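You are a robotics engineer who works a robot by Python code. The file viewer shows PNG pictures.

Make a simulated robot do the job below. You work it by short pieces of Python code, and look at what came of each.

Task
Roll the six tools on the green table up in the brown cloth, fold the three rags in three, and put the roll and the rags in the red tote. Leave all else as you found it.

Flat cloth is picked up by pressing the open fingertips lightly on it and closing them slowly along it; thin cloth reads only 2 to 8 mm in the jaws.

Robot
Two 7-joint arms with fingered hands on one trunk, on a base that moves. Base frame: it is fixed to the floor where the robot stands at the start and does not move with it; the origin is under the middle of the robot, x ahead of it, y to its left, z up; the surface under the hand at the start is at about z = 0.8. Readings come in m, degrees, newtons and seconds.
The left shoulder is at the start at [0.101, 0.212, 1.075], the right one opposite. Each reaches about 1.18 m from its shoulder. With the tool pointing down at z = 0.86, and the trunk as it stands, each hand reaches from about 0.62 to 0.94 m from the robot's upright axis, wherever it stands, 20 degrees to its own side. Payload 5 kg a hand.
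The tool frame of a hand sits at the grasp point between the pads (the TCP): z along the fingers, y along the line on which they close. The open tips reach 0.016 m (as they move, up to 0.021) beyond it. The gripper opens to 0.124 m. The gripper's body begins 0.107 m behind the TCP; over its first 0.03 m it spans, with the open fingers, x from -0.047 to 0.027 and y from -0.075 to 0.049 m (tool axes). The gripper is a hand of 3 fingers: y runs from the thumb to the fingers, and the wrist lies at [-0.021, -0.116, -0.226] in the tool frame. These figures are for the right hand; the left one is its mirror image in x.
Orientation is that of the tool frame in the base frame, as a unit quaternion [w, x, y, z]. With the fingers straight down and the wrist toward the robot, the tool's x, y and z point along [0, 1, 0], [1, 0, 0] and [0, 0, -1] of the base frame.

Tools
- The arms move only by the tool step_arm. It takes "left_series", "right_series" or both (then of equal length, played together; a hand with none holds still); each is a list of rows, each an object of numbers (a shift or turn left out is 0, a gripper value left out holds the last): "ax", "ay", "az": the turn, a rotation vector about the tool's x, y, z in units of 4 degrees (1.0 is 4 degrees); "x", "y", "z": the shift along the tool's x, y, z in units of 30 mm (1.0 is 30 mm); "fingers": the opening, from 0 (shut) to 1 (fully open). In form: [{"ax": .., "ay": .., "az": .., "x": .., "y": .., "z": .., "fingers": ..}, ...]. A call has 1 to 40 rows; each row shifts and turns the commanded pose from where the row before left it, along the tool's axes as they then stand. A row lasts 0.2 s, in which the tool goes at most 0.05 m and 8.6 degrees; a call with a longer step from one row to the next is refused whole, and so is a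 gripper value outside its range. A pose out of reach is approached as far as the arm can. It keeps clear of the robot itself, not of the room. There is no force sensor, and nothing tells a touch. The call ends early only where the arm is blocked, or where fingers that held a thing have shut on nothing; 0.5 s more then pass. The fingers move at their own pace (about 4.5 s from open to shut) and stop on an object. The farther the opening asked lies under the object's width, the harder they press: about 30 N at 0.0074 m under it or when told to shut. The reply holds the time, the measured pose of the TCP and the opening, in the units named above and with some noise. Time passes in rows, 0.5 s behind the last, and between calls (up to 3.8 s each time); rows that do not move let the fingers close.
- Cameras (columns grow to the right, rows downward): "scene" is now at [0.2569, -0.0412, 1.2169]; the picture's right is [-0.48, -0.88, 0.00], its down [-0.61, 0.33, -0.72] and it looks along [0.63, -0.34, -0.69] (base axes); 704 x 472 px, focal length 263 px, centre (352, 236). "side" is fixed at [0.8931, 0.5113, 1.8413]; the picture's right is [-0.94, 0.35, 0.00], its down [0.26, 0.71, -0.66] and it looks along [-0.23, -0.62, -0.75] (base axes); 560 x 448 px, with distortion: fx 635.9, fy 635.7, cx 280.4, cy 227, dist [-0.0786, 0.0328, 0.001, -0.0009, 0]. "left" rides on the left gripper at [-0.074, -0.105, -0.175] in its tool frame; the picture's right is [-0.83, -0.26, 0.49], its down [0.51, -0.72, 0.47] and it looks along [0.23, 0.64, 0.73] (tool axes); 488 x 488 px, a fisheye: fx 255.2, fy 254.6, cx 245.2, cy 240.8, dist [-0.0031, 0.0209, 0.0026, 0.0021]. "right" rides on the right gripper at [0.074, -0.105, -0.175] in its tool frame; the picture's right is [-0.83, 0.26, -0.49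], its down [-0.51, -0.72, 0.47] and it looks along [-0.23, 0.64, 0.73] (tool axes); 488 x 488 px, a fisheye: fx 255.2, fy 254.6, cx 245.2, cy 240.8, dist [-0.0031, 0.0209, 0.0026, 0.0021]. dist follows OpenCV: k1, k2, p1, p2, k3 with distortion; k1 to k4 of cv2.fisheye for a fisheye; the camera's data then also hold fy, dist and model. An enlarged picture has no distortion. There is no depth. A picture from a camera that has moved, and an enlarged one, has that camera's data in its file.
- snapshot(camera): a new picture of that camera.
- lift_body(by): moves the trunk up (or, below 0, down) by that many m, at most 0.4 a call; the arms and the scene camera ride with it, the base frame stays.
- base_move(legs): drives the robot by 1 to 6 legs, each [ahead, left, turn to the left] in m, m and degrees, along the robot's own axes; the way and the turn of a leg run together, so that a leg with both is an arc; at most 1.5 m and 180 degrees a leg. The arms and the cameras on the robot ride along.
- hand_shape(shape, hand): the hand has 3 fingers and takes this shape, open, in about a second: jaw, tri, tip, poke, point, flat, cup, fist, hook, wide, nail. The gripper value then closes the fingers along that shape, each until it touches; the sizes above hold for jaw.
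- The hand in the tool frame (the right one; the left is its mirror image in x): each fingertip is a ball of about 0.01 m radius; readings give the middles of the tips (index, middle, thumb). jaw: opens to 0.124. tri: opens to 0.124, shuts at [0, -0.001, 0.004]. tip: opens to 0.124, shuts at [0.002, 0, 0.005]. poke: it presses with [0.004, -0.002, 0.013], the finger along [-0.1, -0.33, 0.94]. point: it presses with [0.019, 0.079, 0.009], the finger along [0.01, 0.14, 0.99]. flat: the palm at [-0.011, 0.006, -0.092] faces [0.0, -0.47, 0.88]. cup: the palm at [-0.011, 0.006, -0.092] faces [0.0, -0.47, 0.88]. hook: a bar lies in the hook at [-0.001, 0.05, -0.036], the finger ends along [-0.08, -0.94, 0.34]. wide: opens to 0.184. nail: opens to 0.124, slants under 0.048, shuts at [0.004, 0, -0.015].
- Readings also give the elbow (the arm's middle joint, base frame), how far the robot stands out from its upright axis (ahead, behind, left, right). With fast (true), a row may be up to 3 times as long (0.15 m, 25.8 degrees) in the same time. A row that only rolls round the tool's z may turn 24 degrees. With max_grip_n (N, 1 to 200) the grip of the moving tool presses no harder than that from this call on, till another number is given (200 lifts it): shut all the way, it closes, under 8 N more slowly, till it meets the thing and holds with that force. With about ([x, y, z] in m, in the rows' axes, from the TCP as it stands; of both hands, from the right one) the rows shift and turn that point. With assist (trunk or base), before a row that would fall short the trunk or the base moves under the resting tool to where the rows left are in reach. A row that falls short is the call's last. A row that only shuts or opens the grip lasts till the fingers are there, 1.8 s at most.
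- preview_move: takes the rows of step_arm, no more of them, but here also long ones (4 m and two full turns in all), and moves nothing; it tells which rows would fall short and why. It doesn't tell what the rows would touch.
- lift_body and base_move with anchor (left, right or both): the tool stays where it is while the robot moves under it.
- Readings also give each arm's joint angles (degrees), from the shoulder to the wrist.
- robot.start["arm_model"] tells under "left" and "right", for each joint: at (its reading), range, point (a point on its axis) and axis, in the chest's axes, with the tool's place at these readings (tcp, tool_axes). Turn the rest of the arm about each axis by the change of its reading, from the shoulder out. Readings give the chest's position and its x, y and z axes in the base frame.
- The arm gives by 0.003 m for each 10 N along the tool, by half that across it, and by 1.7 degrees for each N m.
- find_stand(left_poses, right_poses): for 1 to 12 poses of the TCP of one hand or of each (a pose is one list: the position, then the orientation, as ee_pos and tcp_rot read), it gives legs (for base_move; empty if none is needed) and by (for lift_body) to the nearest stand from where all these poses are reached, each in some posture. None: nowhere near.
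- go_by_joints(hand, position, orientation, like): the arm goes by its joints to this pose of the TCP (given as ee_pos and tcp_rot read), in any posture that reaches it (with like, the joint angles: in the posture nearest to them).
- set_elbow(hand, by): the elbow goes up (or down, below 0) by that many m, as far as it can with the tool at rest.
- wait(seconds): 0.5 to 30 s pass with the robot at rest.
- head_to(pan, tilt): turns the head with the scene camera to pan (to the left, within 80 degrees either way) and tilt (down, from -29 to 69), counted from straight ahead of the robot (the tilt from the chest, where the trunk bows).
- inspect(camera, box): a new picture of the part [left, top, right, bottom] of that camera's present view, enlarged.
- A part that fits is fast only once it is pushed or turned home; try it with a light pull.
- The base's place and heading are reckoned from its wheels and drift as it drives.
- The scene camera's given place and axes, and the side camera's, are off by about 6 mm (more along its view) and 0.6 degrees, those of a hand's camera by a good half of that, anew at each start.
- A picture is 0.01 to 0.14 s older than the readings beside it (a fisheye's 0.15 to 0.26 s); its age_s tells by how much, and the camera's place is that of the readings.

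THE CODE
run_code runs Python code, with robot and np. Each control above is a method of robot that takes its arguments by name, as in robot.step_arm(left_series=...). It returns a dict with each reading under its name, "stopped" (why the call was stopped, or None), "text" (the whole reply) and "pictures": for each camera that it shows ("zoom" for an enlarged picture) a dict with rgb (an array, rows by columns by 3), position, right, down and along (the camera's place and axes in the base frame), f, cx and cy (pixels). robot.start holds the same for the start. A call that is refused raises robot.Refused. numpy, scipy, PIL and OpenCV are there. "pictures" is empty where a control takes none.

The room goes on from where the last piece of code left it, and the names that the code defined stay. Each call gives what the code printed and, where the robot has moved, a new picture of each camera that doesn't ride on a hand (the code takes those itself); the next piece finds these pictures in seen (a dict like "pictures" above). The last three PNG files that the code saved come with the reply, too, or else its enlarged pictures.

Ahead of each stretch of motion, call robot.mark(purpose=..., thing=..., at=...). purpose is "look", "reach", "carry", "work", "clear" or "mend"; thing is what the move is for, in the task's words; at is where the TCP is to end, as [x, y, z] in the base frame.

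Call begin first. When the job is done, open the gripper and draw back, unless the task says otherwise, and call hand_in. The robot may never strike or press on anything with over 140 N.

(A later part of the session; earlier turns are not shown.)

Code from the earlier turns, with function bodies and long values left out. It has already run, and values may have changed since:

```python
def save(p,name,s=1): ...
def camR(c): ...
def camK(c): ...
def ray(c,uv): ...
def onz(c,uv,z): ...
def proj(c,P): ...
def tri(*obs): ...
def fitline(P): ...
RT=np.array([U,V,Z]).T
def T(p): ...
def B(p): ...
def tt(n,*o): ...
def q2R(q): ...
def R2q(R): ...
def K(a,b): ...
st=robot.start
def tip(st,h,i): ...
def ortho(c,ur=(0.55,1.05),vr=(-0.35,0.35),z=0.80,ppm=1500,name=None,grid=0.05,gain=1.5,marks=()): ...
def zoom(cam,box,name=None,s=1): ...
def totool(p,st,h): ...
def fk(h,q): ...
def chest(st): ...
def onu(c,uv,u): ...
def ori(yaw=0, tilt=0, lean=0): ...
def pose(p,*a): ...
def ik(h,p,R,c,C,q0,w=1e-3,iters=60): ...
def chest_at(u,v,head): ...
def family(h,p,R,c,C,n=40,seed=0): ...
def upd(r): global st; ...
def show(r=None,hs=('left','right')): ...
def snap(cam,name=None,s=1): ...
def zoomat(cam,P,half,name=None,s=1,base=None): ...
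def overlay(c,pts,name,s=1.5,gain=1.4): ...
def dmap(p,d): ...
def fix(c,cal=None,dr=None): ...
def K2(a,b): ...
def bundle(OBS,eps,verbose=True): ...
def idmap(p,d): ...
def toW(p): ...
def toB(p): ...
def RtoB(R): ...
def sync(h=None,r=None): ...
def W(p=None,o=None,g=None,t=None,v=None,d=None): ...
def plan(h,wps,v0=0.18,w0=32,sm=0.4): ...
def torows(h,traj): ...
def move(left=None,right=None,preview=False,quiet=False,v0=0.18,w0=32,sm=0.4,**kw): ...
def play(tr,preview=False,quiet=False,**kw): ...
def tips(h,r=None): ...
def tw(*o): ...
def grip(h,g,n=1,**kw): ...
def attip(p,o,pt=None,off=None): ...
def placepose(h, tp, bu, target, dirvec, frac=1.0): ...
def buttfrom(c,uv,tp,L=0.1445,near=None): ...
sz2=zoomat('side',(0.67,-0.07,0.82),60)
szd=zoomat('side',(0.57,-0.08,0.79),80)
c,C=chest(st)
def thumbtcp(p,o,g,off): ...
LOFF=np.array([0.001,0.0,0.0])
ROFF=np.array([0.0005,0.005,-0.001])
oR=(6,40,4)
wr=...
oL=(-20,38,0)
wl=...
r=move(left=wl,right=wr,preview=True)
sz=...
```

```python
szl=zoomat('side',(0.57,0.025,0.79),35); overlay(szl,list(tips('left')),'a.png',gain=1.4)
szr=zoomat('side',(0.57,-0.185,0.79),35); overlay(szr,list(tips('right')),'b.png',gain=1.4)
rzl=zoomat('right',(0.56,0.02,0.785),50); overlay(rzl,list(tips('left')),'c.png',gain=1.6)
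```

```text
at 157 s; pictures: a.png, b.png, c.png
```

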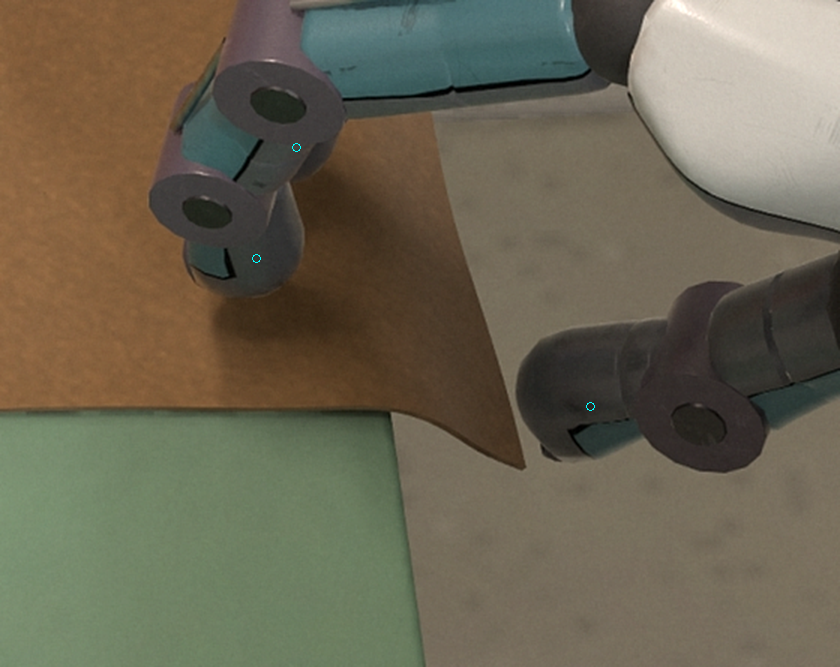

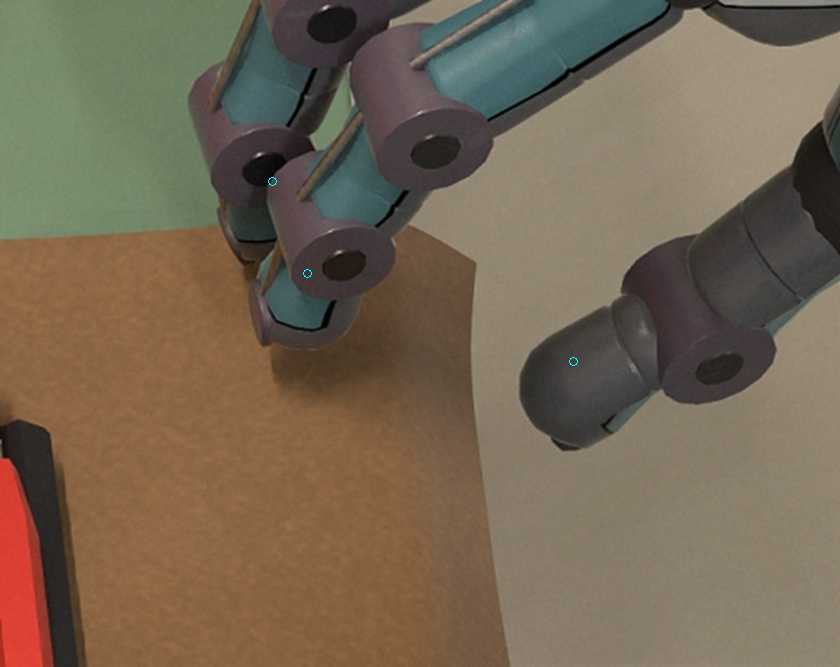

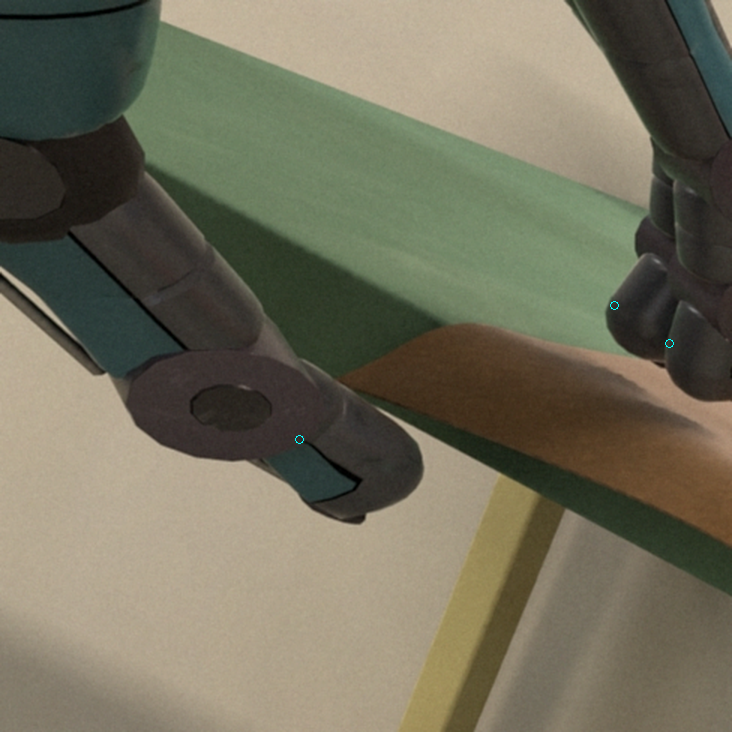

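```python
LOFF=np.array([0.003,-0.002,0.0])
def both(pl,pr,g,t,gc=None,ol=None,orr=None):
    ol=oL if ol is None else ol; orr=oR if orr is None else orr
    return W(thumbtcp(pl,ol,g,LOFF),ol,g=gc,t=t),W(thumbtcp(pr,orr,g,ROFF),orr,g=gc,t=t)
vl,vr=0.028,-0.183
seq=[both((0.547,vl,0.7715),(0.547,vr,0.7715),0.05,0.3),both((0.563,vl,0.7715),(0.563,vr,0.7715),0.05,0.6)]
gs=[0.046,0.042,0.038,0.034,0.030,0.026,0.022,0.018,0.014]
for g in gs:
    z=0.7715+(0.05-g)*0.60
    seq.append(both((0.563,vl,z),(0.563,vr,z),g,0.2,gc=g))
move(left=[s[0] for s in seq],right=[s[1] for s in seq],sm=0.2,max_grip_n=10)
print(tips('left'),tips('right'))
szl=zoomat('side',(0.57,0.025,0.79),35); overlay(szl,list(tips('left')),'a.png',gain=1.4)
szr=zoomat('side',(0.57,-0.185,0.79),35); overlay(szr,list(tips('right')),'b.png',gain=1.4)
rzl=zoomat('right',(0.565,-0.10,0.795),120); overlay(rzl,[],'c.png',gain=1.6)
```

```text
left err mm [ 0.9  0.1 -0.2] deg [ 0.1  0.1 -0. ]
right err mm [-0.5  0.1 -0.5] deg [0.3 0.1 0.2]
left tcp [0.5725 0.0257 0.8067] y [ 0.74 -0.27  0.61] z [ 0.58 -0.21 -0.79] open 0.0133 q [117.0, 22.7, -109.3, 139.8, -4.9, -108.4, 103.4] elbow [0.627 0.473 0.986]
right tcp [ 0.5736 -0.1871  0.8078] y [0.77 0.08 0.64] z [ 0.63  0.14 -0.77] open 0.014 q [95.9, 91.7, -87.7, 138.0, -28.9, -29.0, 109.4] elbow [ 0.005 -0.481  1.065]
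t 160.0 base [0.0792, 0.2045, -27.8] chest [0.1576, 0.1662, 1.0861] []
[[0.5831 0.0135 0.8109]
 [0.5912 0.0347 0.8122]
 [0.5618 0.0299 0.7958]] [[ 0.587  -0.1772  0.814 ]
 [ 0.5919 -0.2007  0.8139]
 [ 0.5614 -0.1871  0.7941]]
at 160 s; pictures: scene, side, a.png, b.png, c.png
```

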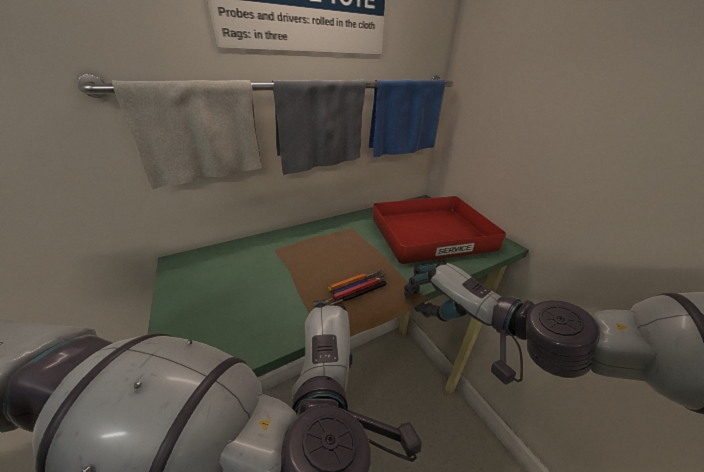

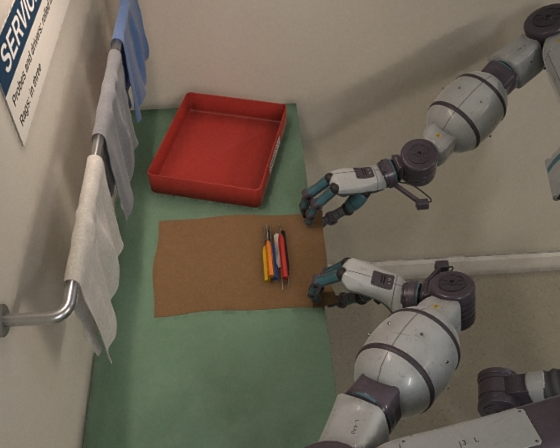

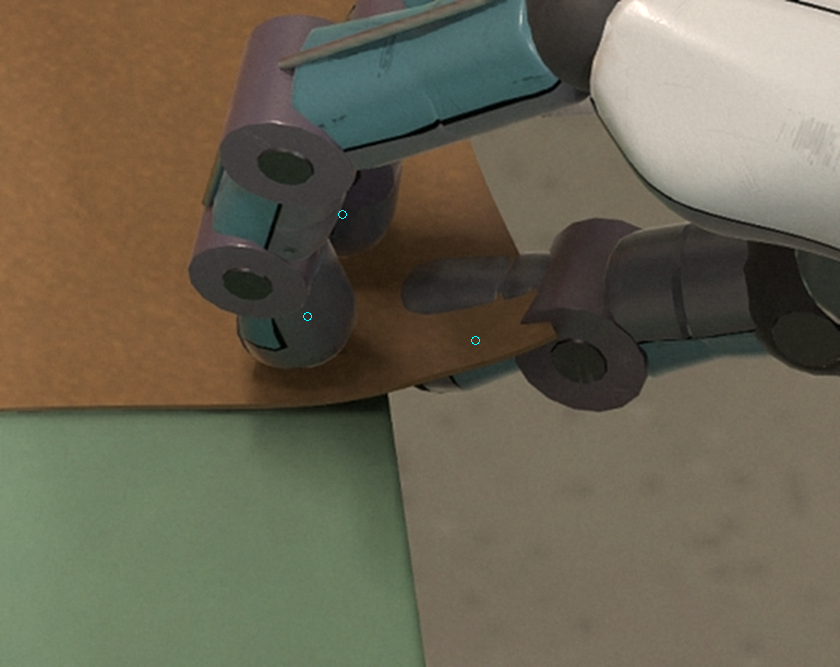

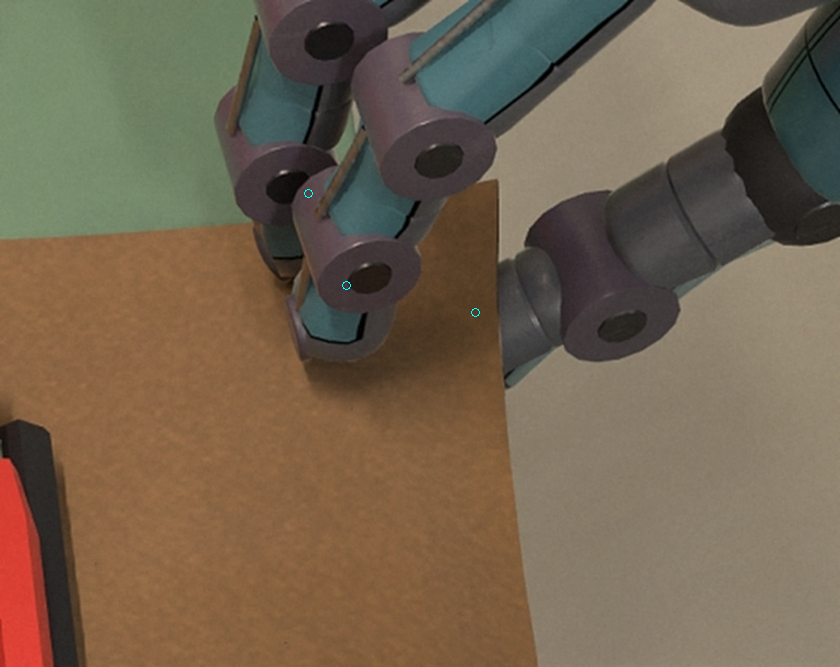

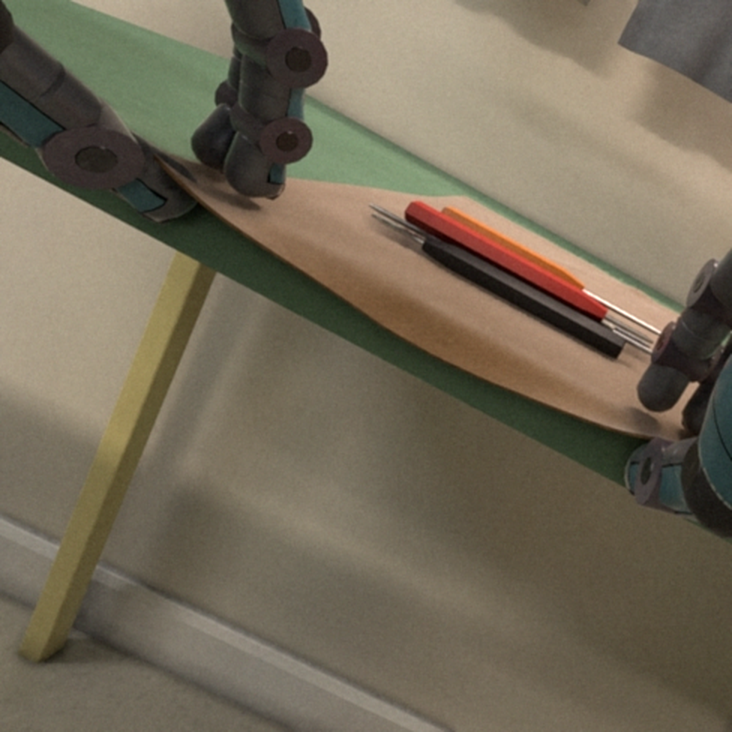

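```python
robot.mark(purpose="work",thing="the brown cloth, rolled over the six tools",at=[float(x) for x in toB((0.69,-0.185,0.838))])
a=both((0.563,vl,0.8025),(0.563,vr,0.8025),0.002,0.6,gc=0.0)
move(left=[a[0],W(t=0.6)],right=[a[1],W(t=0.6)],sm=0.2)
print(st['left_fingertips'],st['right_fingertips'],tips('left'),tips('right'))
szl=zoomat('side',(0.57,0.025,0.80),35); overlay(szl,[],'a.png',gain=1.4)
szr=zoomat('side',(0.57,-0.185,0.80),35); overlay(szr,[],'b.png',gain=1.4)
rzl=zoomat('right',(0.565,-0.10,0.795),120); overlay(rzl,[],'c.png',gain=1.6)
```

```text
left err mm [ 0.3 -0.2  0.5] deg [ 0.1  0.1 -0. ]
right err mm [-0.1  0.4  1.1] deg [ 0.3 -0.   0.1]
left tcp [0.5674 0.0271 0.8131] y [ 0.74 -0.27  0.61] z [ 0.58 -0.21 -0.79] open 0.0 q [117.4, 22.4, -109.1, 140.6, -4.4, -109.3, 103.4] elbow [0.628 0.471 0.99 ]
right tcp [ 0.5694 -0.1874  0.815 ] y [0.77 0.08 0.64] z [ 0.63  0.14 -0.77] open 0.0 q [96.0, 92.6, -87.3, 138.6, -28.3, -28.7, 109.1] elbow [-0.001 -0.479  1.069]
t 162.0 base [0.0792, 0.2045, -27.8] chest [0.157, 0.1665, 1.0872] []
[[-0.0098, 0.009, 0.0061], [0.0148, 0.0034, 0.006], [-0.0009, -0.008, 0.0044]] [[0.0075, 0.0053, 0.0054], [-0.0148, 0.0031, 0.0055], [0.0, -0.0107, 0.0051]] [[0.574  0.0144 0.8138]
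 [0.5781 0.0391 0.8105]
 [0.5634 0.0277 0.8047]] [[ 0.5756 -0.1786  0.8146]
 [ 0.5773 -0.2007  0.8119]
 [ 0.5643 -0.1873  0.8043]]
at 162 s; pictures: scene, side, a.png, b.png, c.png
```

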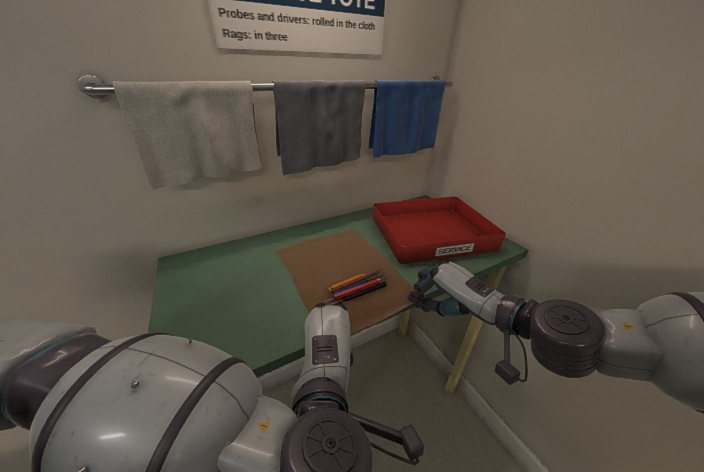

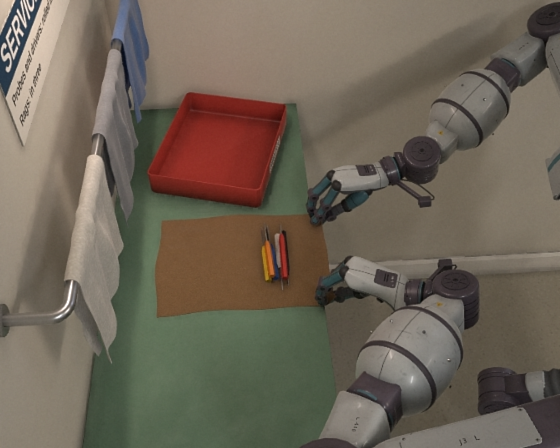

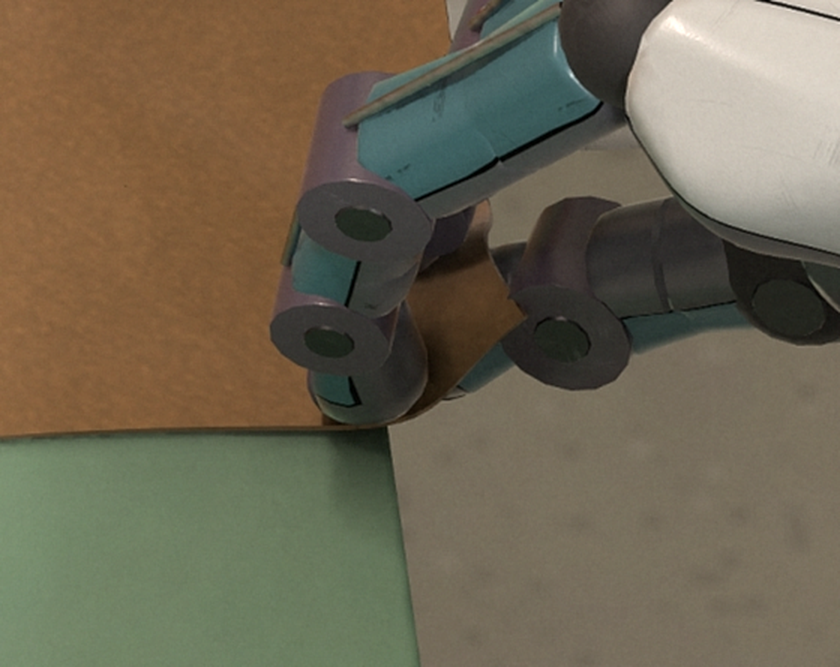

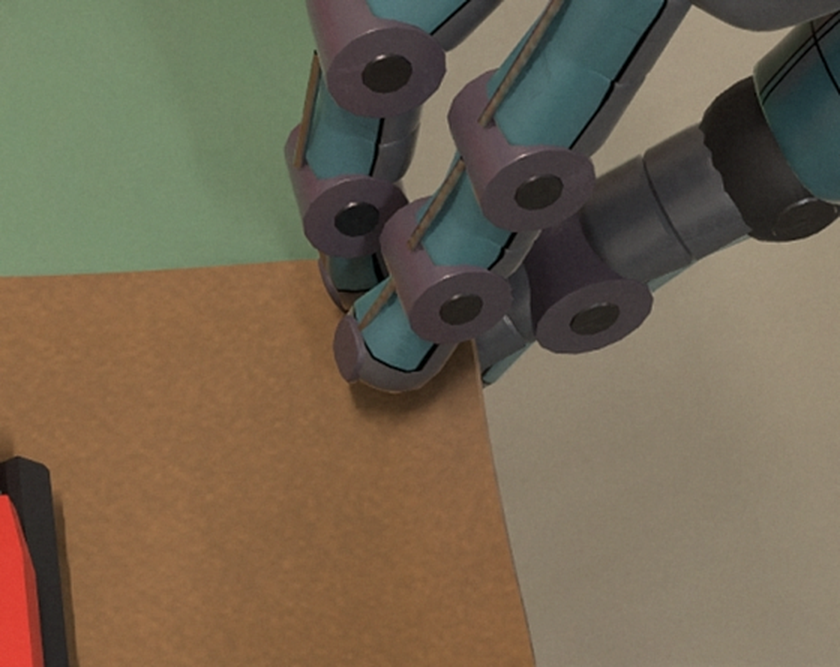

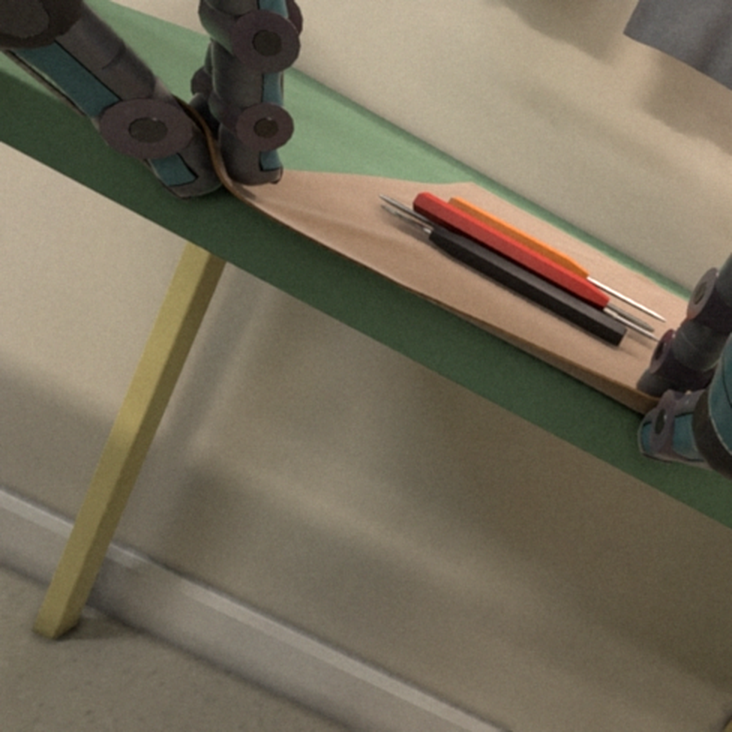

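```python
def pinchtcp(p,o,off):
    R=RT.T@(o if np.ndim(o)==2 else ori(*o))
    return np.array(p)-R@np.array([0,-0.001,0.005])-off
arc=[(0.578,0.834,28),(0.596,0.856,15),(0.622,0.868,2),(0.650,0.868,-10),(0.674,0.856,-20),(0.689,0.837,-27)]
wl=[];wr=[]
for i,(u,z,tl) in enumerate(arc):
    f=(i+1)/len(arc)
    ol=(-20+12*f,tl,-7*f); orr=(6-2*f,tl,4+3*f)
    wl.append(W(pinchtcp((u,0.025,z),ol,LOFF),ol,t=0.6)); wr.append(W(pinchtcp((u,-0.182,z),orr,ROFF),orr,t=0.6))
r=move(left=wl,right=wr,preview=True)
if 'every row' in r['text']:
    move(left=wl,right=wr)
    sz=zoomat('scene',(0.67,-0.08,0.81),95); overlay(sz,[],'a.png',gain=1.8)
    lz=zoomat('left',(0.67,-0.06,0.81),130); overlay(lz,[],'b.png',gain=1.6)
    rz=zoomat('right',(0.67,-0.10,0.81),130); overlay(rz,[],'c.png',gain=1.6)
```

```text
20 rows; every row is in reach
left fingertips at the last pose, as now bent (base frame): [[0.67, -0.183, 0.833], [0.675, -0.159, 0.833], [0.66, -0.169, 0.841]]
right fingertips at the last pose, as now bent (base frame): [[0.613, -0.37, 0.835], [0.605, -0.392, 0.834], [0.597, -0.374, 0.842]]
left err mm [ 0.6 -0.2  0.5] deg [-0.  -0.2 -0.1]
right err mm [-0.6  0.3 -0.2] deg [0.1 0.1 0. ]
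left tcp [0.69   0.0266 0.8415] y [ 0.88 -0.12 -0.45] z [-0.46 -0.06 -0.88] open 0.0 q [116.0, 26.6, -74.6, 103.0, 74.2, -94.4, 80.0] elbow [0.624 0.504 1.001]
right tcp [ 0.6912 -0.1875  0.8418] y [ 0.89  0.06 -0.46] z [-0.46  0.09 -0.88] open 0.0 q [118.5, 55.6, -76.7, 98.5, 86.7, -85.5, 30.9] elbow [ 0.298 -0.432  1.04 ]
t 167.1 base [0.0792, 0.2045, -27.8] chest [0.1575, 0.1664, 1.0864] []
at 169 s; pictures: scene, side, a.png, b.png, c.png
```

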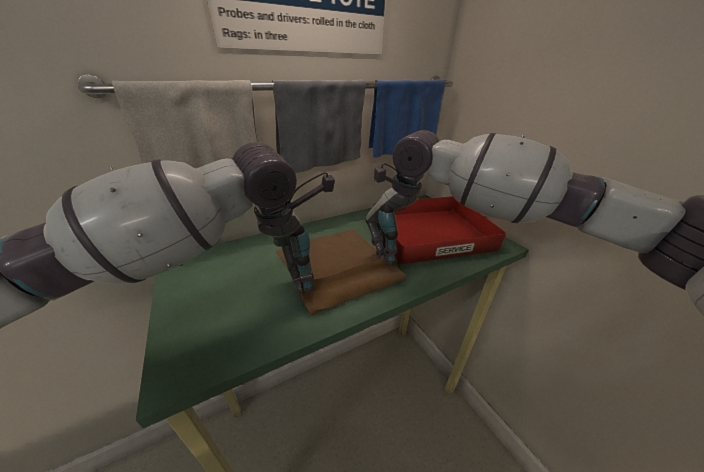

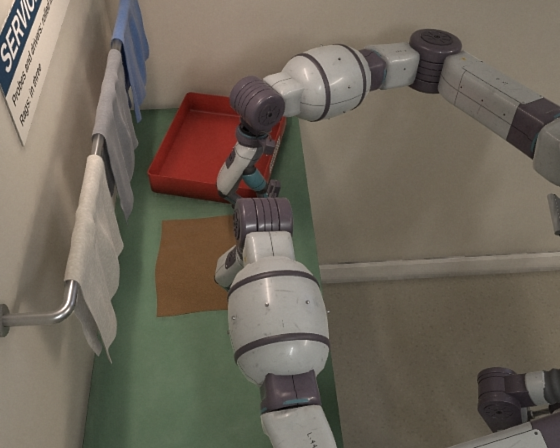

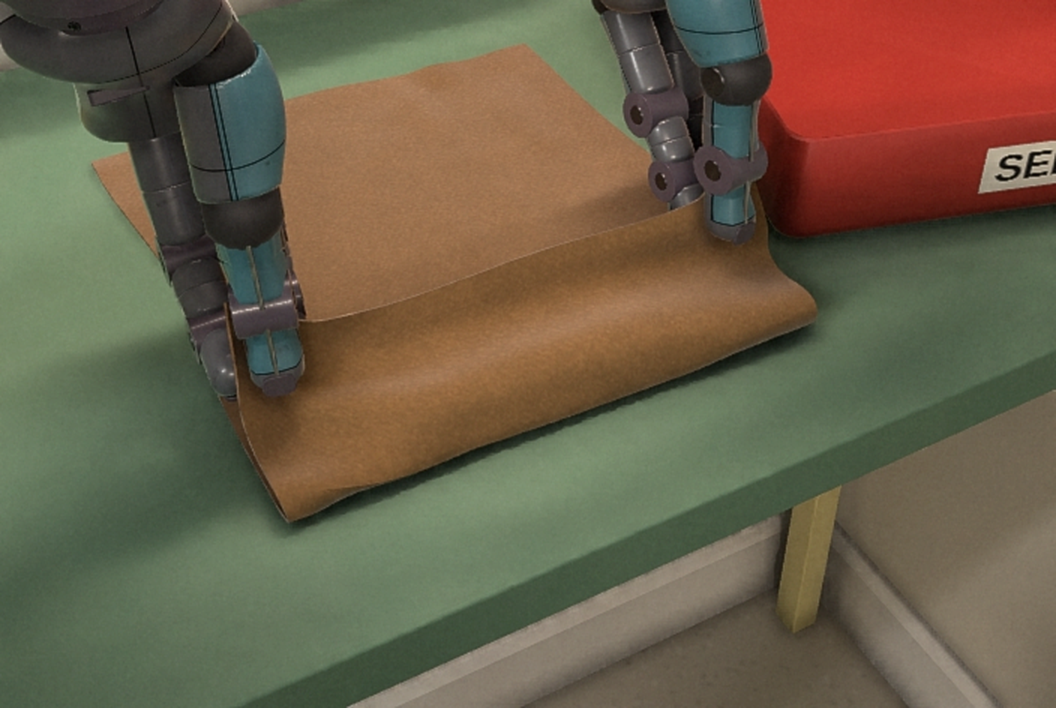

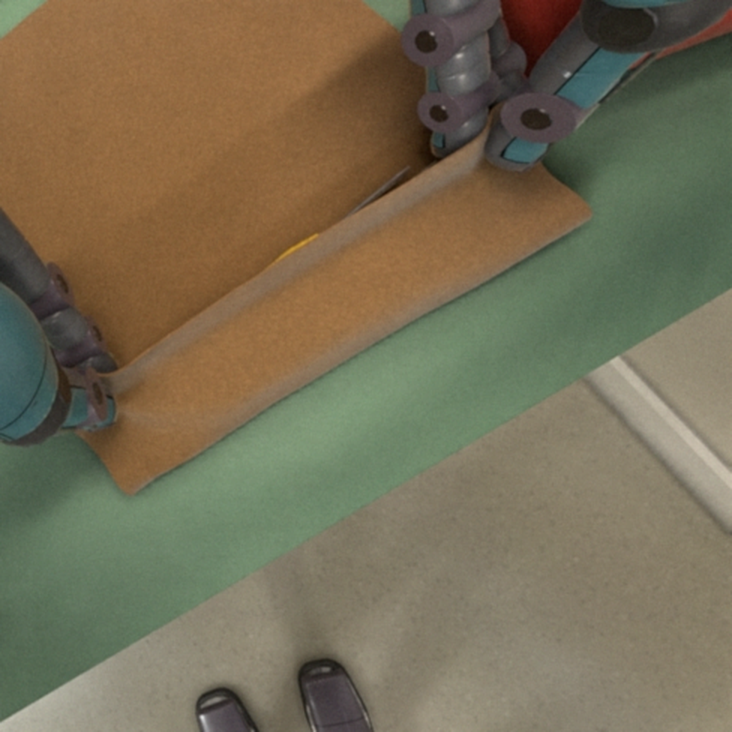

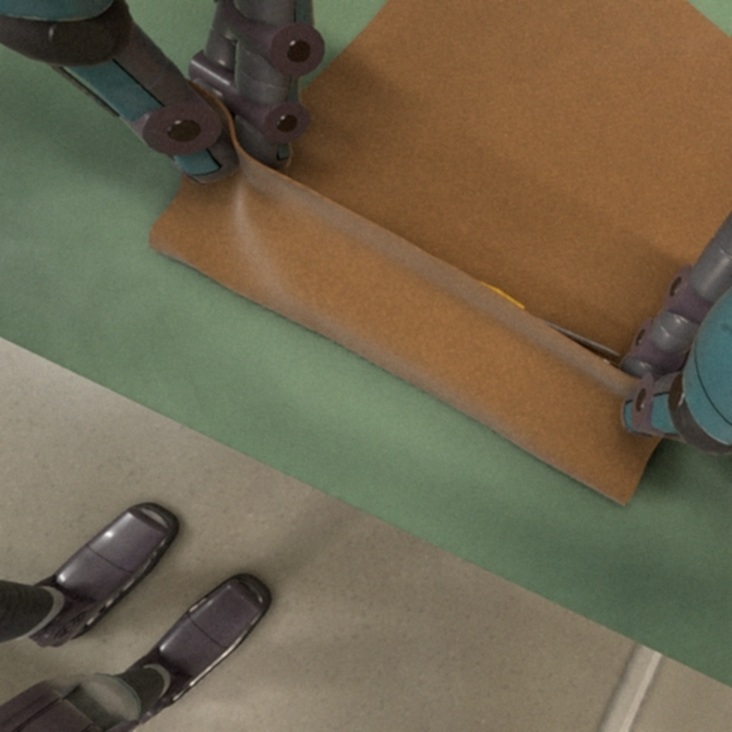

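```python
move(left=[W(d=(0.004,0,-0.004),t=0.4),W(g=0.032,t=1.0)],right=[W(d=(0.004,0,-0.004),t=0.4),W(g=0.032,t=1.0)],sm=0.2,quiet=True)
robot.mark(purpose="reach",thing="the far corners of the brown cloth",at=[float(x) for x in toB((0.885,-0.18,0.816))])
oL=(-6,0,-3); oR=(4,0,3)
wl=[W(d=(0.014,0,0.004),t=0.4),W(d=(0.012,0,0.03),t=0.5),W((0.86,0.025,0.86),oL,t=1.3,g=0.028),W((0.879,0.025,0.838),t=0.5)]
wr=[W(d=(0.014,0,0.004),t=0.4),W(d=(0.012,0,0.03),t=0.5),W((0.865,-0.181,0.86),oR,t=1.3,g=0.028),W((0.884,-0.181,0.838),t=0.5)]
move(left=wl,right=wr)
sz=zoomat('scene',(0.74,-0.08,0.81),105); overlay(sz,[],'a.png',gain=1.8)
sd2=zoomat('side',(0.76,-0.08,0.81),130); ortho(sd2,(0.55,1.0),(-0.3,0.15),z=0.80,name='b.png',gain=1.2,ppm=1800)
lz=zoomat('left',(0.88,-0.04,0.80),130); overlay(lz,[],'c.png',gain=1.6)
```

```text
left err mm [0.1 0.1 0.8] deg [-0.2 -0.  -0.1]
right err mm [-1.1 -0.5 -1. ] deg [0.2 0.2 0.1]
left tcp [0.8793 0.0245 0.8388] y [ 0.99 -0.1   0.  ] z [-0.   -0.05 -1.  ] open 0.0273 q [119.7, 24.9, -81.7, 91.1, 49.4, -80.6, 72.8] elbow [0.63  0.489 1.025]
right tcp [ 0.883 -0.182  0.837] y [ 1.    0.07 -0.  ] z [-0.01  0.06 -1.  ] open 0.0283 q [116.1, 46.1, -75.2, 85.3, 69.5, -61.5, 26.4] elbow [ 0.362 -0.389  1.017]
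t 179.1 base [0.0792, 0.2045, -27.8] chest [0.1573, 0.1665, 1.0865] []
at 179 s; pictures: scene, side, a.png, b.png, c.png
```

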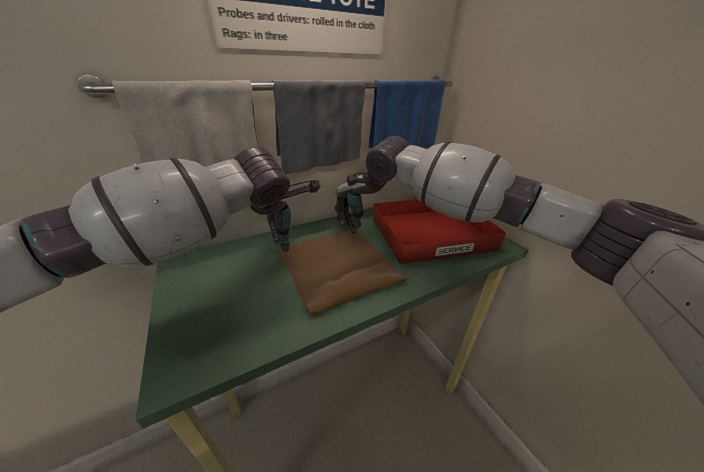

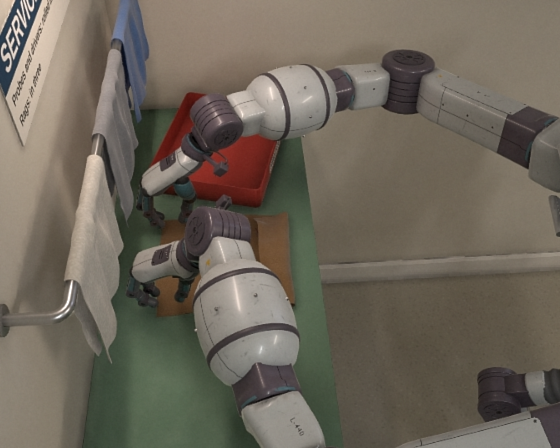

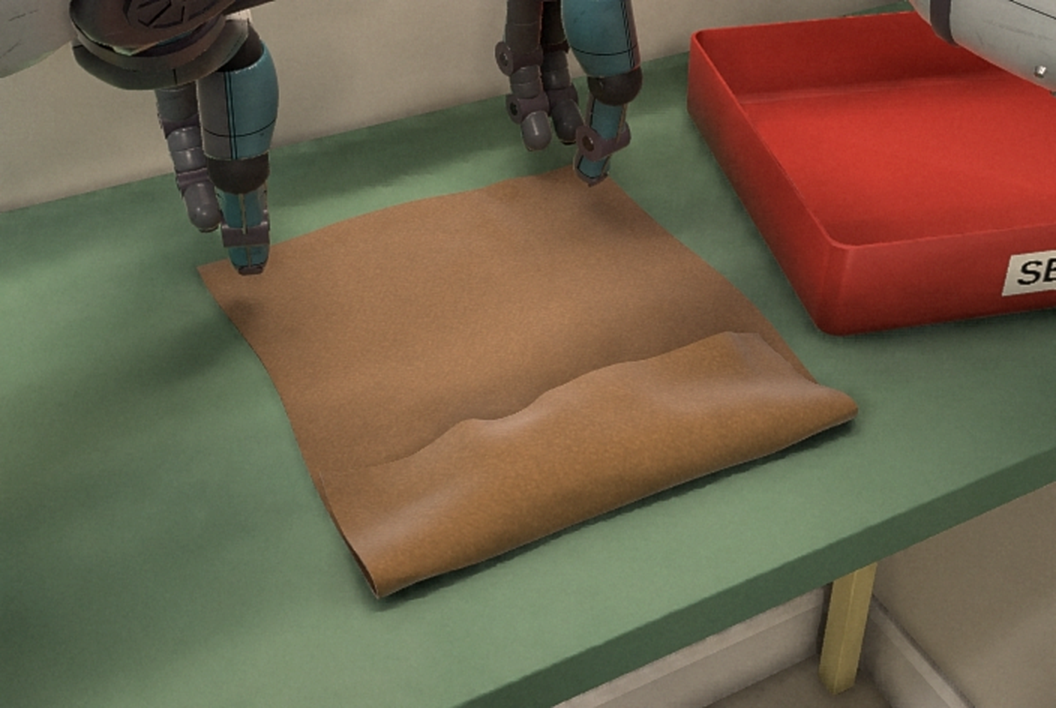

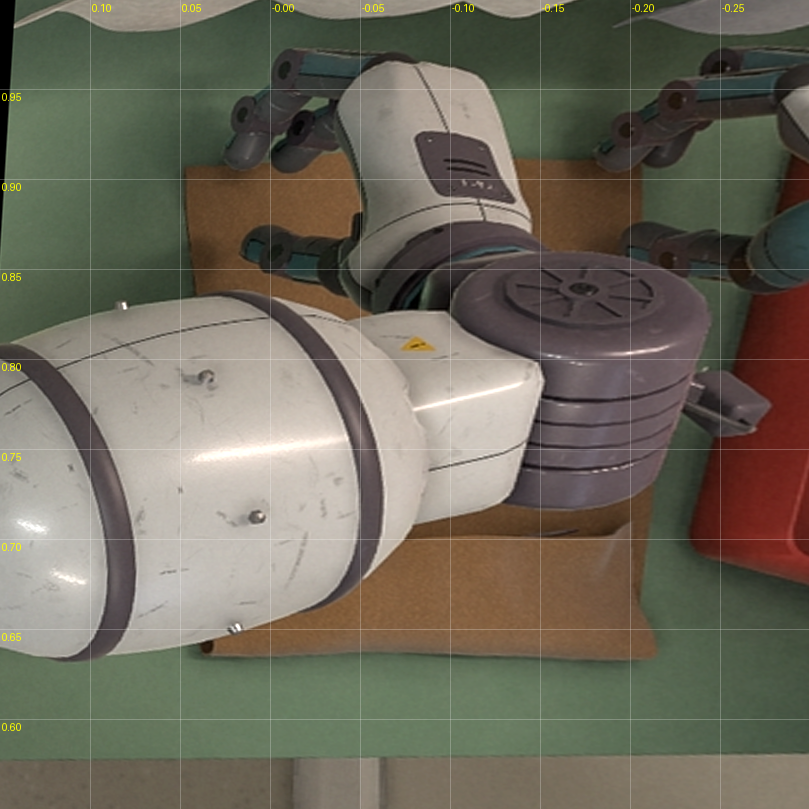

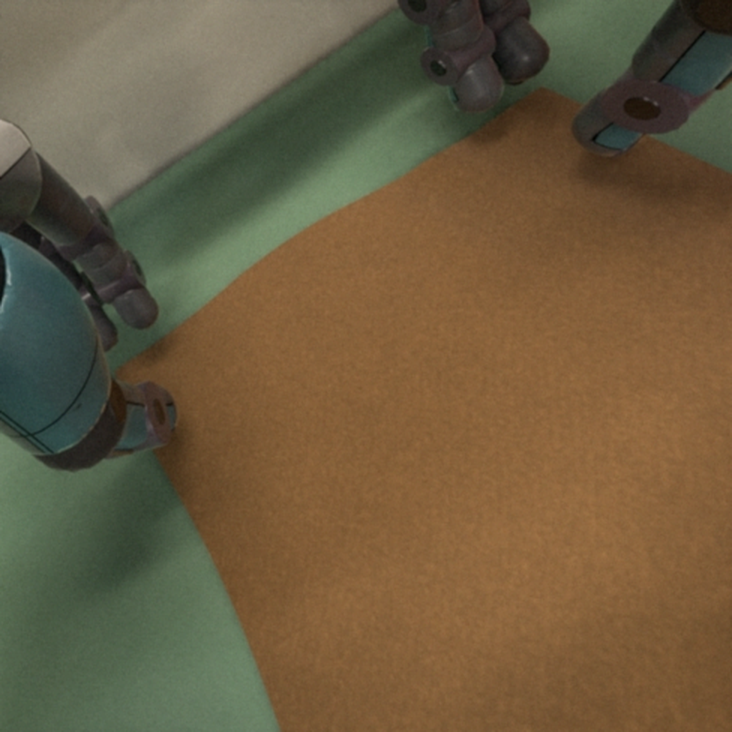

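```python
oL=(-8,2,0); oR=(6,2,0)
move(left=[W((0.8695,0.024,0.826),oL,t=0.5),W((0.8695,0.024,0.814),t=0.6)],right=[W((0.876,-0.182,0.827),oR,t=0.5),W((0.876,-0.182,0.815),t=0.6)])
print(st['left_fingertips'],st['right_fingertips'])
grip(['left','right'],0.0,max_grip_n=7)
lz=zoomat('left',(0.885,-0.06,0.80),130); overlay(lz,[],'a.png',gain=1.6)
rz=zoomat('right',(0.885,-0.10,0.80),130); overlay(rz,[],'b.png',gain=1.6)
sd2=zoomat('side',(0.88,0.02,0.81),40); overlay(sd2,[],'c.png',gain=1.4)
```

```text
left err mm [-0.4 -0.1  2.5] deg [ 0.2 -0.2 -0.3]
right err mm [-1.  -0.7  2.6] deg [ 0.4 -0.1  0. ]
left tcp [0.8694 0.0233 0.8165] y [ 0.99 -0.14  0.03] z [ 0.03 -0.01 -1.  ] open 0.0273 q [118.6, 24.6, -83.4, 92.8, 46.0, -80.8, 72.8] elbow [0.629 0.487 1.015]
right tcp [ 0.875  -0.1833  0.8176] y [0.99 0.1  0.03] z [ 0.03  0.   -1.  ] open 0.0269 q [114.4, 47.3, -75.9, 88.2, 65.4, -59.4, 26.2] elbow [ 0.352 -0.395  1.008]
t 181.1 base [0.0792, 0.2045, -27.8] chest [0.1565, 0.1669, 1.0866] []
[[-0.0094, 0.0227, 0.006], [0.0158, 0.023, 0.0052], [0.0003, -0.0239, 0.0038]] [[0.0082, 0.023, 0.0056], [-0.0149, 0.0243, 0.0048], [0.0004, -0.024, 0.0048]]
left open 0.0 [[-0.0097, 0.0039, 0.0049], [0.0163, 0.0017, 0.0048], [-0.0005, -0.0105, 0.0045]] err [-1.   0.   2.9]
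right open 0.0 [[0.01, 0.0041, 0.0052], [-0.0155, 0.0024, 0.0059], [-0.0008, -0.0093, 0.0052]] err [-2.1 -0.1  3.4]
at 185 s; pictures: scene, side, a.png, b.png, c.png
```

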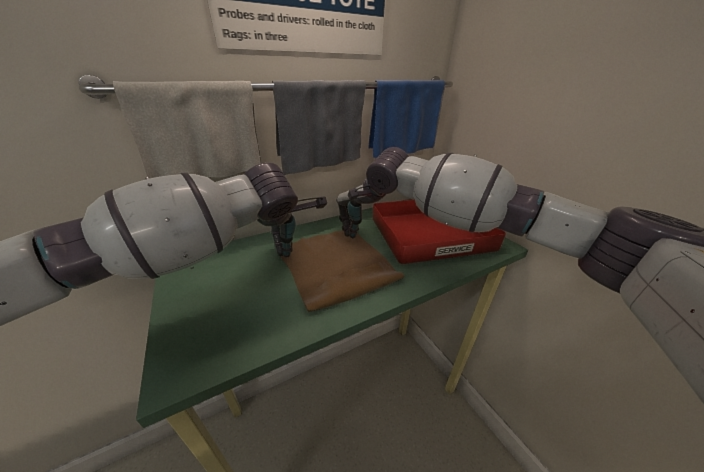

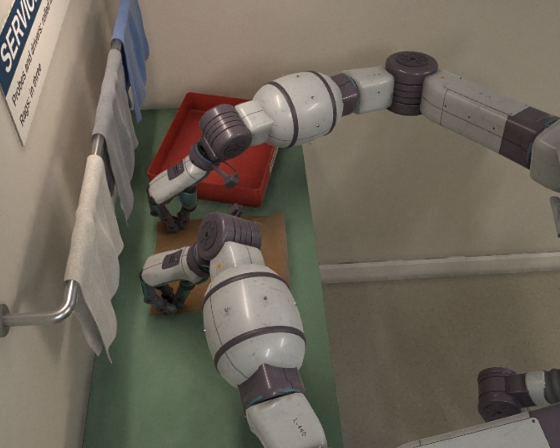

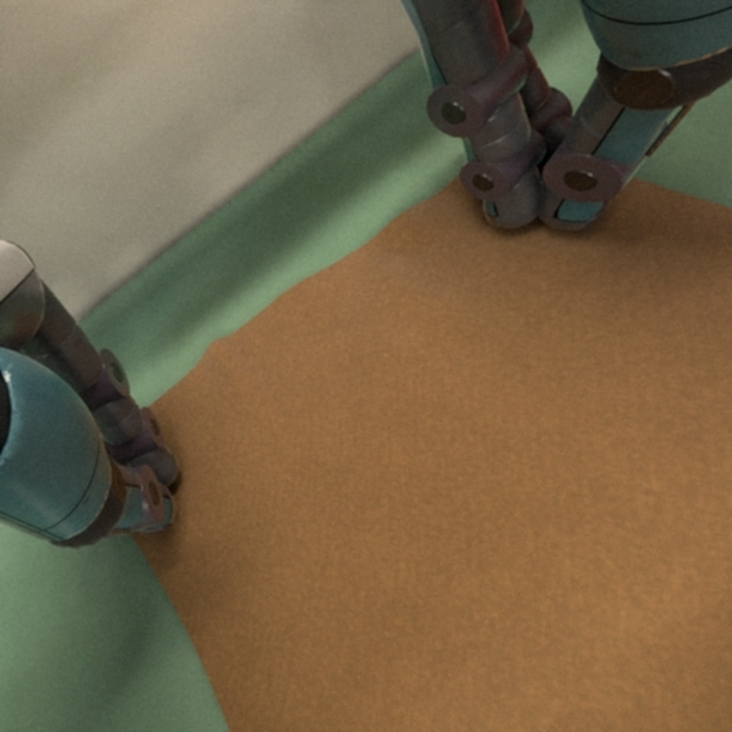

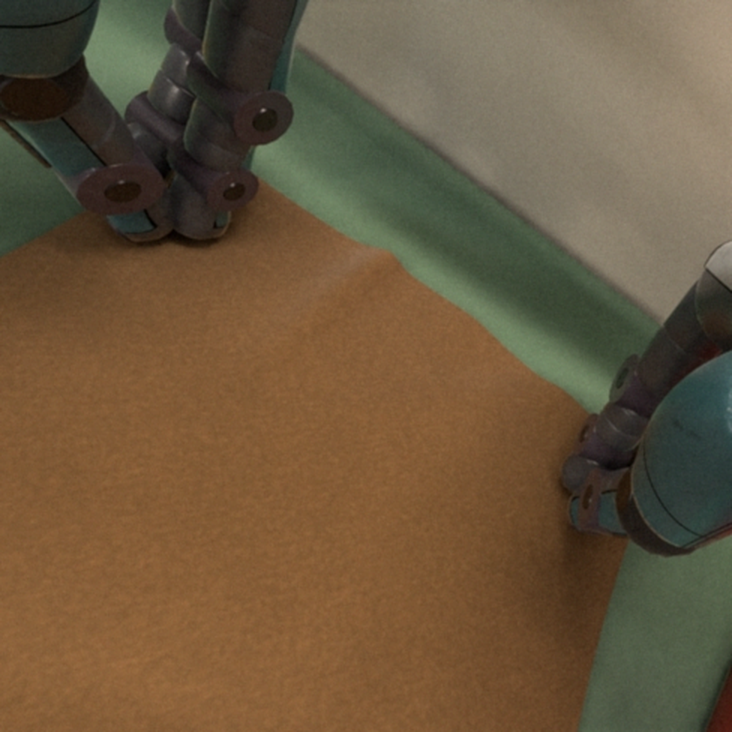

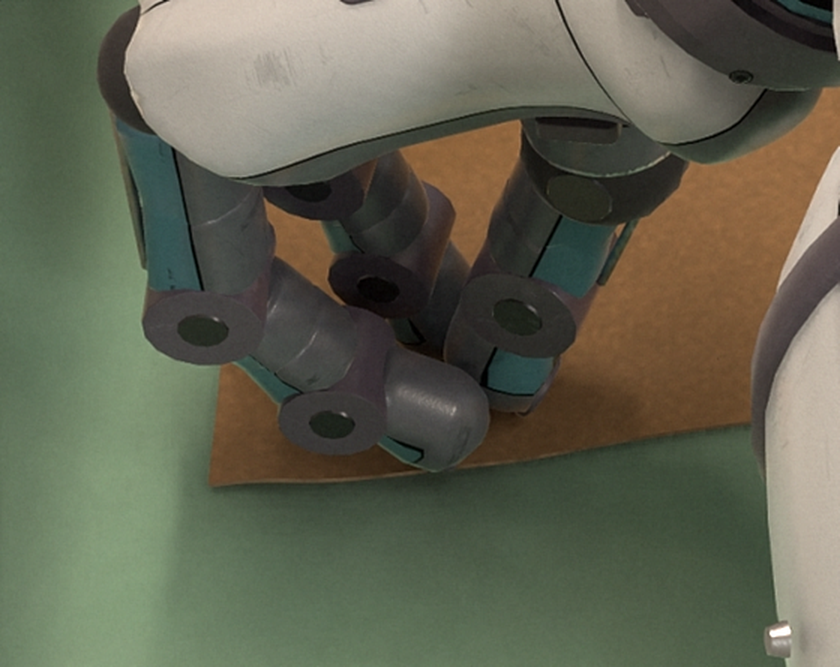

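```python
sd2=zoomat('side',(0.90,-0.08,0.80),90); ortho(sd2,(0.80,1.0),(-0.26,0.10),z=0.80,name='a.png',gain=1.2,ppm=2500,grid=0.02)
robot.mark(purpose="mend",thing="the far corners of the brown cloth",at=[float(x) for x in toB((0.872,-0.18,0.816))])
oL=(-8,0,0); oR=(6,0,0)
move(left=[W((0.867,0.023,0.828),oL,t=0.5),W(g=0.066,t=2.0),W((0.8655,0.025,0.8155),t=0.7)],right=[W((0.874,-0.182,0.829),oR,t=0.5),W(g=0.066,t=2.0),W((0.873,-0.183,0.8165),t=0.7)])
print(st['left_fingertips'],st['right_fingertips'],tips('left'),tips('right'))
sd2=zoomat('side',(0.88,0.02,0.81),40); overlay(sd2,[],'c.png',gain=1.4)
```

```text
left err mm [0.8 0.7 0.5] deg [ 0.   0.  -0.3]
right err mm [-0.5 -0.6  0.6] deg [0. 0. 0.]
left tcp [0.8665 0.0251 0.816 ] y [ 0.99 -0.14  0.  ] z [ 0.  0. -1.] open 0.0651 q [118.9, 24.5, -83.5, 92.2, 48.1, -81.3, 72.1] elbow [0.629 0.486 1.018]
right tcp [ 0.8726 -0.1842  0.8171] y [0.99 0.1  0.  ] z [ 0.  0. -1.] open 0.0658 q [115.0, 47.1, -76.5, 87.6, 66.7, -60.5, 25.7] elbow [ 0.355 -0.394  1.012]
t 190.9 base [0.0792, 0.2045, -27.8] chest [0.157, 0.1667, 1.0871] []
[[-0.0084, 0.0434, 0.0043], [0.0158, 0.0432, 0.0055], [-0.0005, -0.0439, 0.0034]] [[0.0082, 0.0416, 0.0045], [-0.0155, 0.0434, 0.0051], [0.0003, -0.0444, 0.003]] [[0.9081 0.0115 0.8117]
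 [0.9112 0.0355 0.8105]
 [0.8227 0.0311 0.8126]] [[ 0.9131 -0.1712  0.8126]
 [ 0.9173 -0.1945  0.812 ]
 [ 0.8283 -0.1879  0.8141]]
at 191 s; pictures: scene, side, a.png, c.png
```

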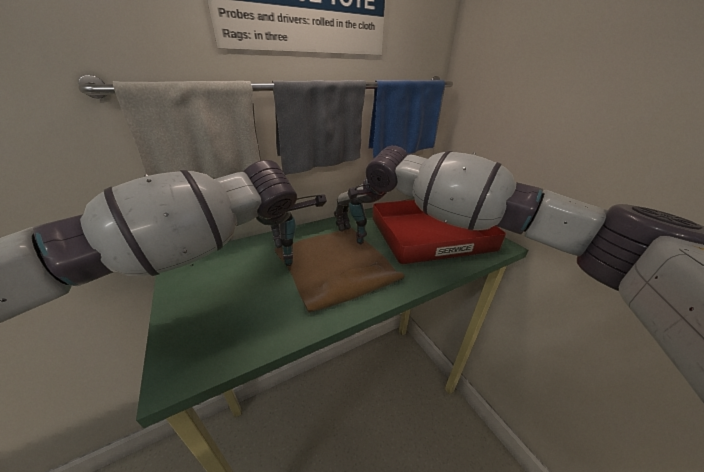

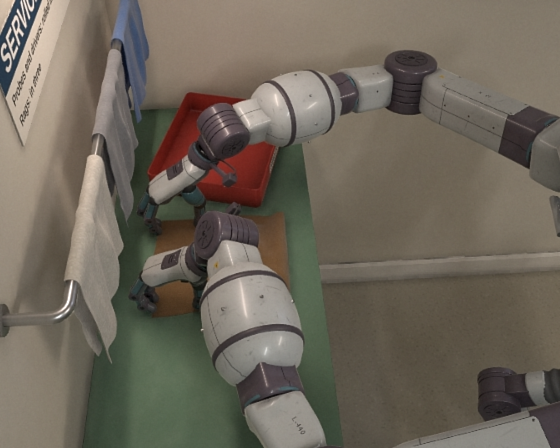

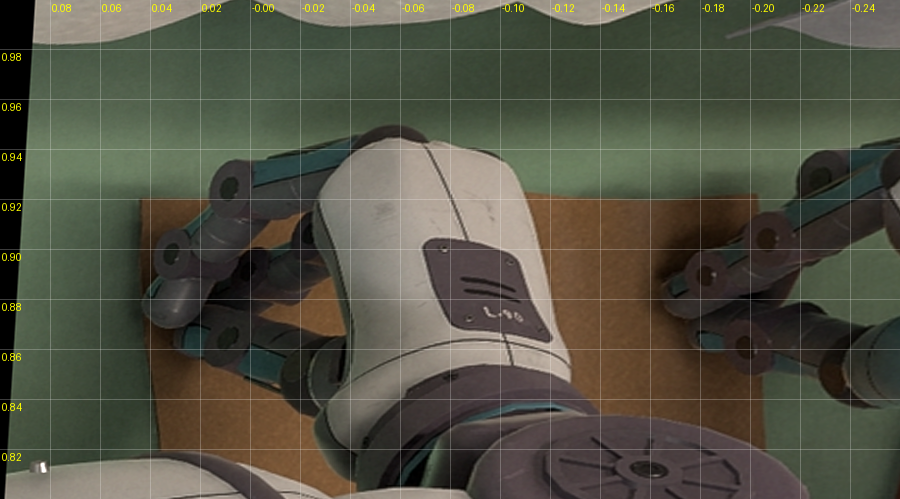

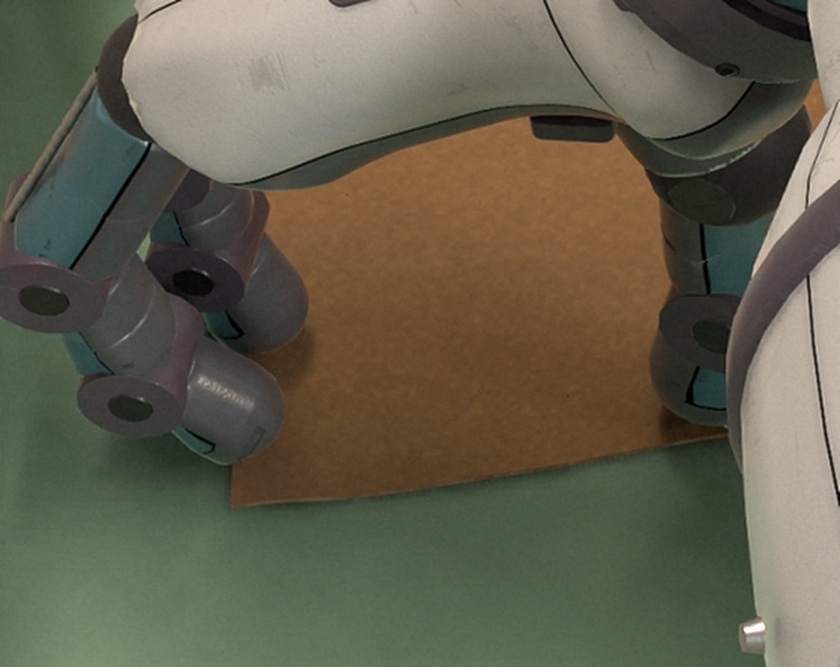

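```python
oL=(-8,1.0,0); oR=(6,1.2,0)
def closing(g0,g1,step=0.0035,dt=0.2):
    n=int(round((g0-g1)/step)); return [W(g=g,t=dt) for g in np.linspace(g0,g1,n+1)[1:]]
move(left=[W((0.864,0.0235,0.8135),oL,t=0.4)]+closing(0.066,0.048,dt=0.4),right=[W((0.872,-0.183,0.8145),oR,t=0.4)]+closing(0.066,0.048,dt=0.4),sm=0.2,max_grip_n=15)
print(st['left_fingertips'],st['right_fingertips'],tips('left'),tips('right'))
sd2=zoomat('side',(0.88,0.02,0.81),40); overlay(sd2,[],'c.png',gain=1.4)
lz=zoomat('left',(0.885,-0.06,0.80),130); overlay(lz,[],'a.png',gain=1.6)
```

```text
left err mm [0.4 0.9 2.9] deg [ 0.   0.1 -0.3]
right err mm [-0.6  0.4  1.9] deg [0.1 0.1 0. ]
left tcp [0.8646 0.0238 0.8164] y [ 0.99 -0.13  0.02] z [ 0.02 -0.   -1.  ] open 0.0469 q [118.8, 24.6, -83.6, 93.0, 46.9, -81.4, 72.9] elbow [0.629 0.486 1.017]
right tcp [ 0.8714 -0.1832  0.8164] y [0.99 0.1  0.02] z [ 0.02  0.   -1.  ] open 0.0329 q [114.5, 47.6, -76.2, 88.4, 65.9, -59.5, 26.4] elbow [ 0.351 -0.396  1.01 ]
t 195.7 base [0.0792, 0.2045, -27.8] chest [0.1567, 0.167, 1.0871] []
[[-0.0078, 0.0339, 0.0052], [0.015, 0.0333, 0.0054], [-0.0011, -0.0366, 0.0042]] [[0.0076, 0.0241, 0.0048], [-0.0162, 0.0267, 0.0044], [-0.0002, -0.0219, 0.0017]] [[0.897  0.0121 0.8118]
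 [0.8994 0.0348 0.8116]
 [0.828  0.0281 0.8116]] [[ 0.8947 -0.1725  0.8121]
 [ 0.8997 -0.1959  0.8125]
 [ 0.8497 -0.1851  0.8143]]
at 196 s; pictures: scene, side, c.png, a.png
```

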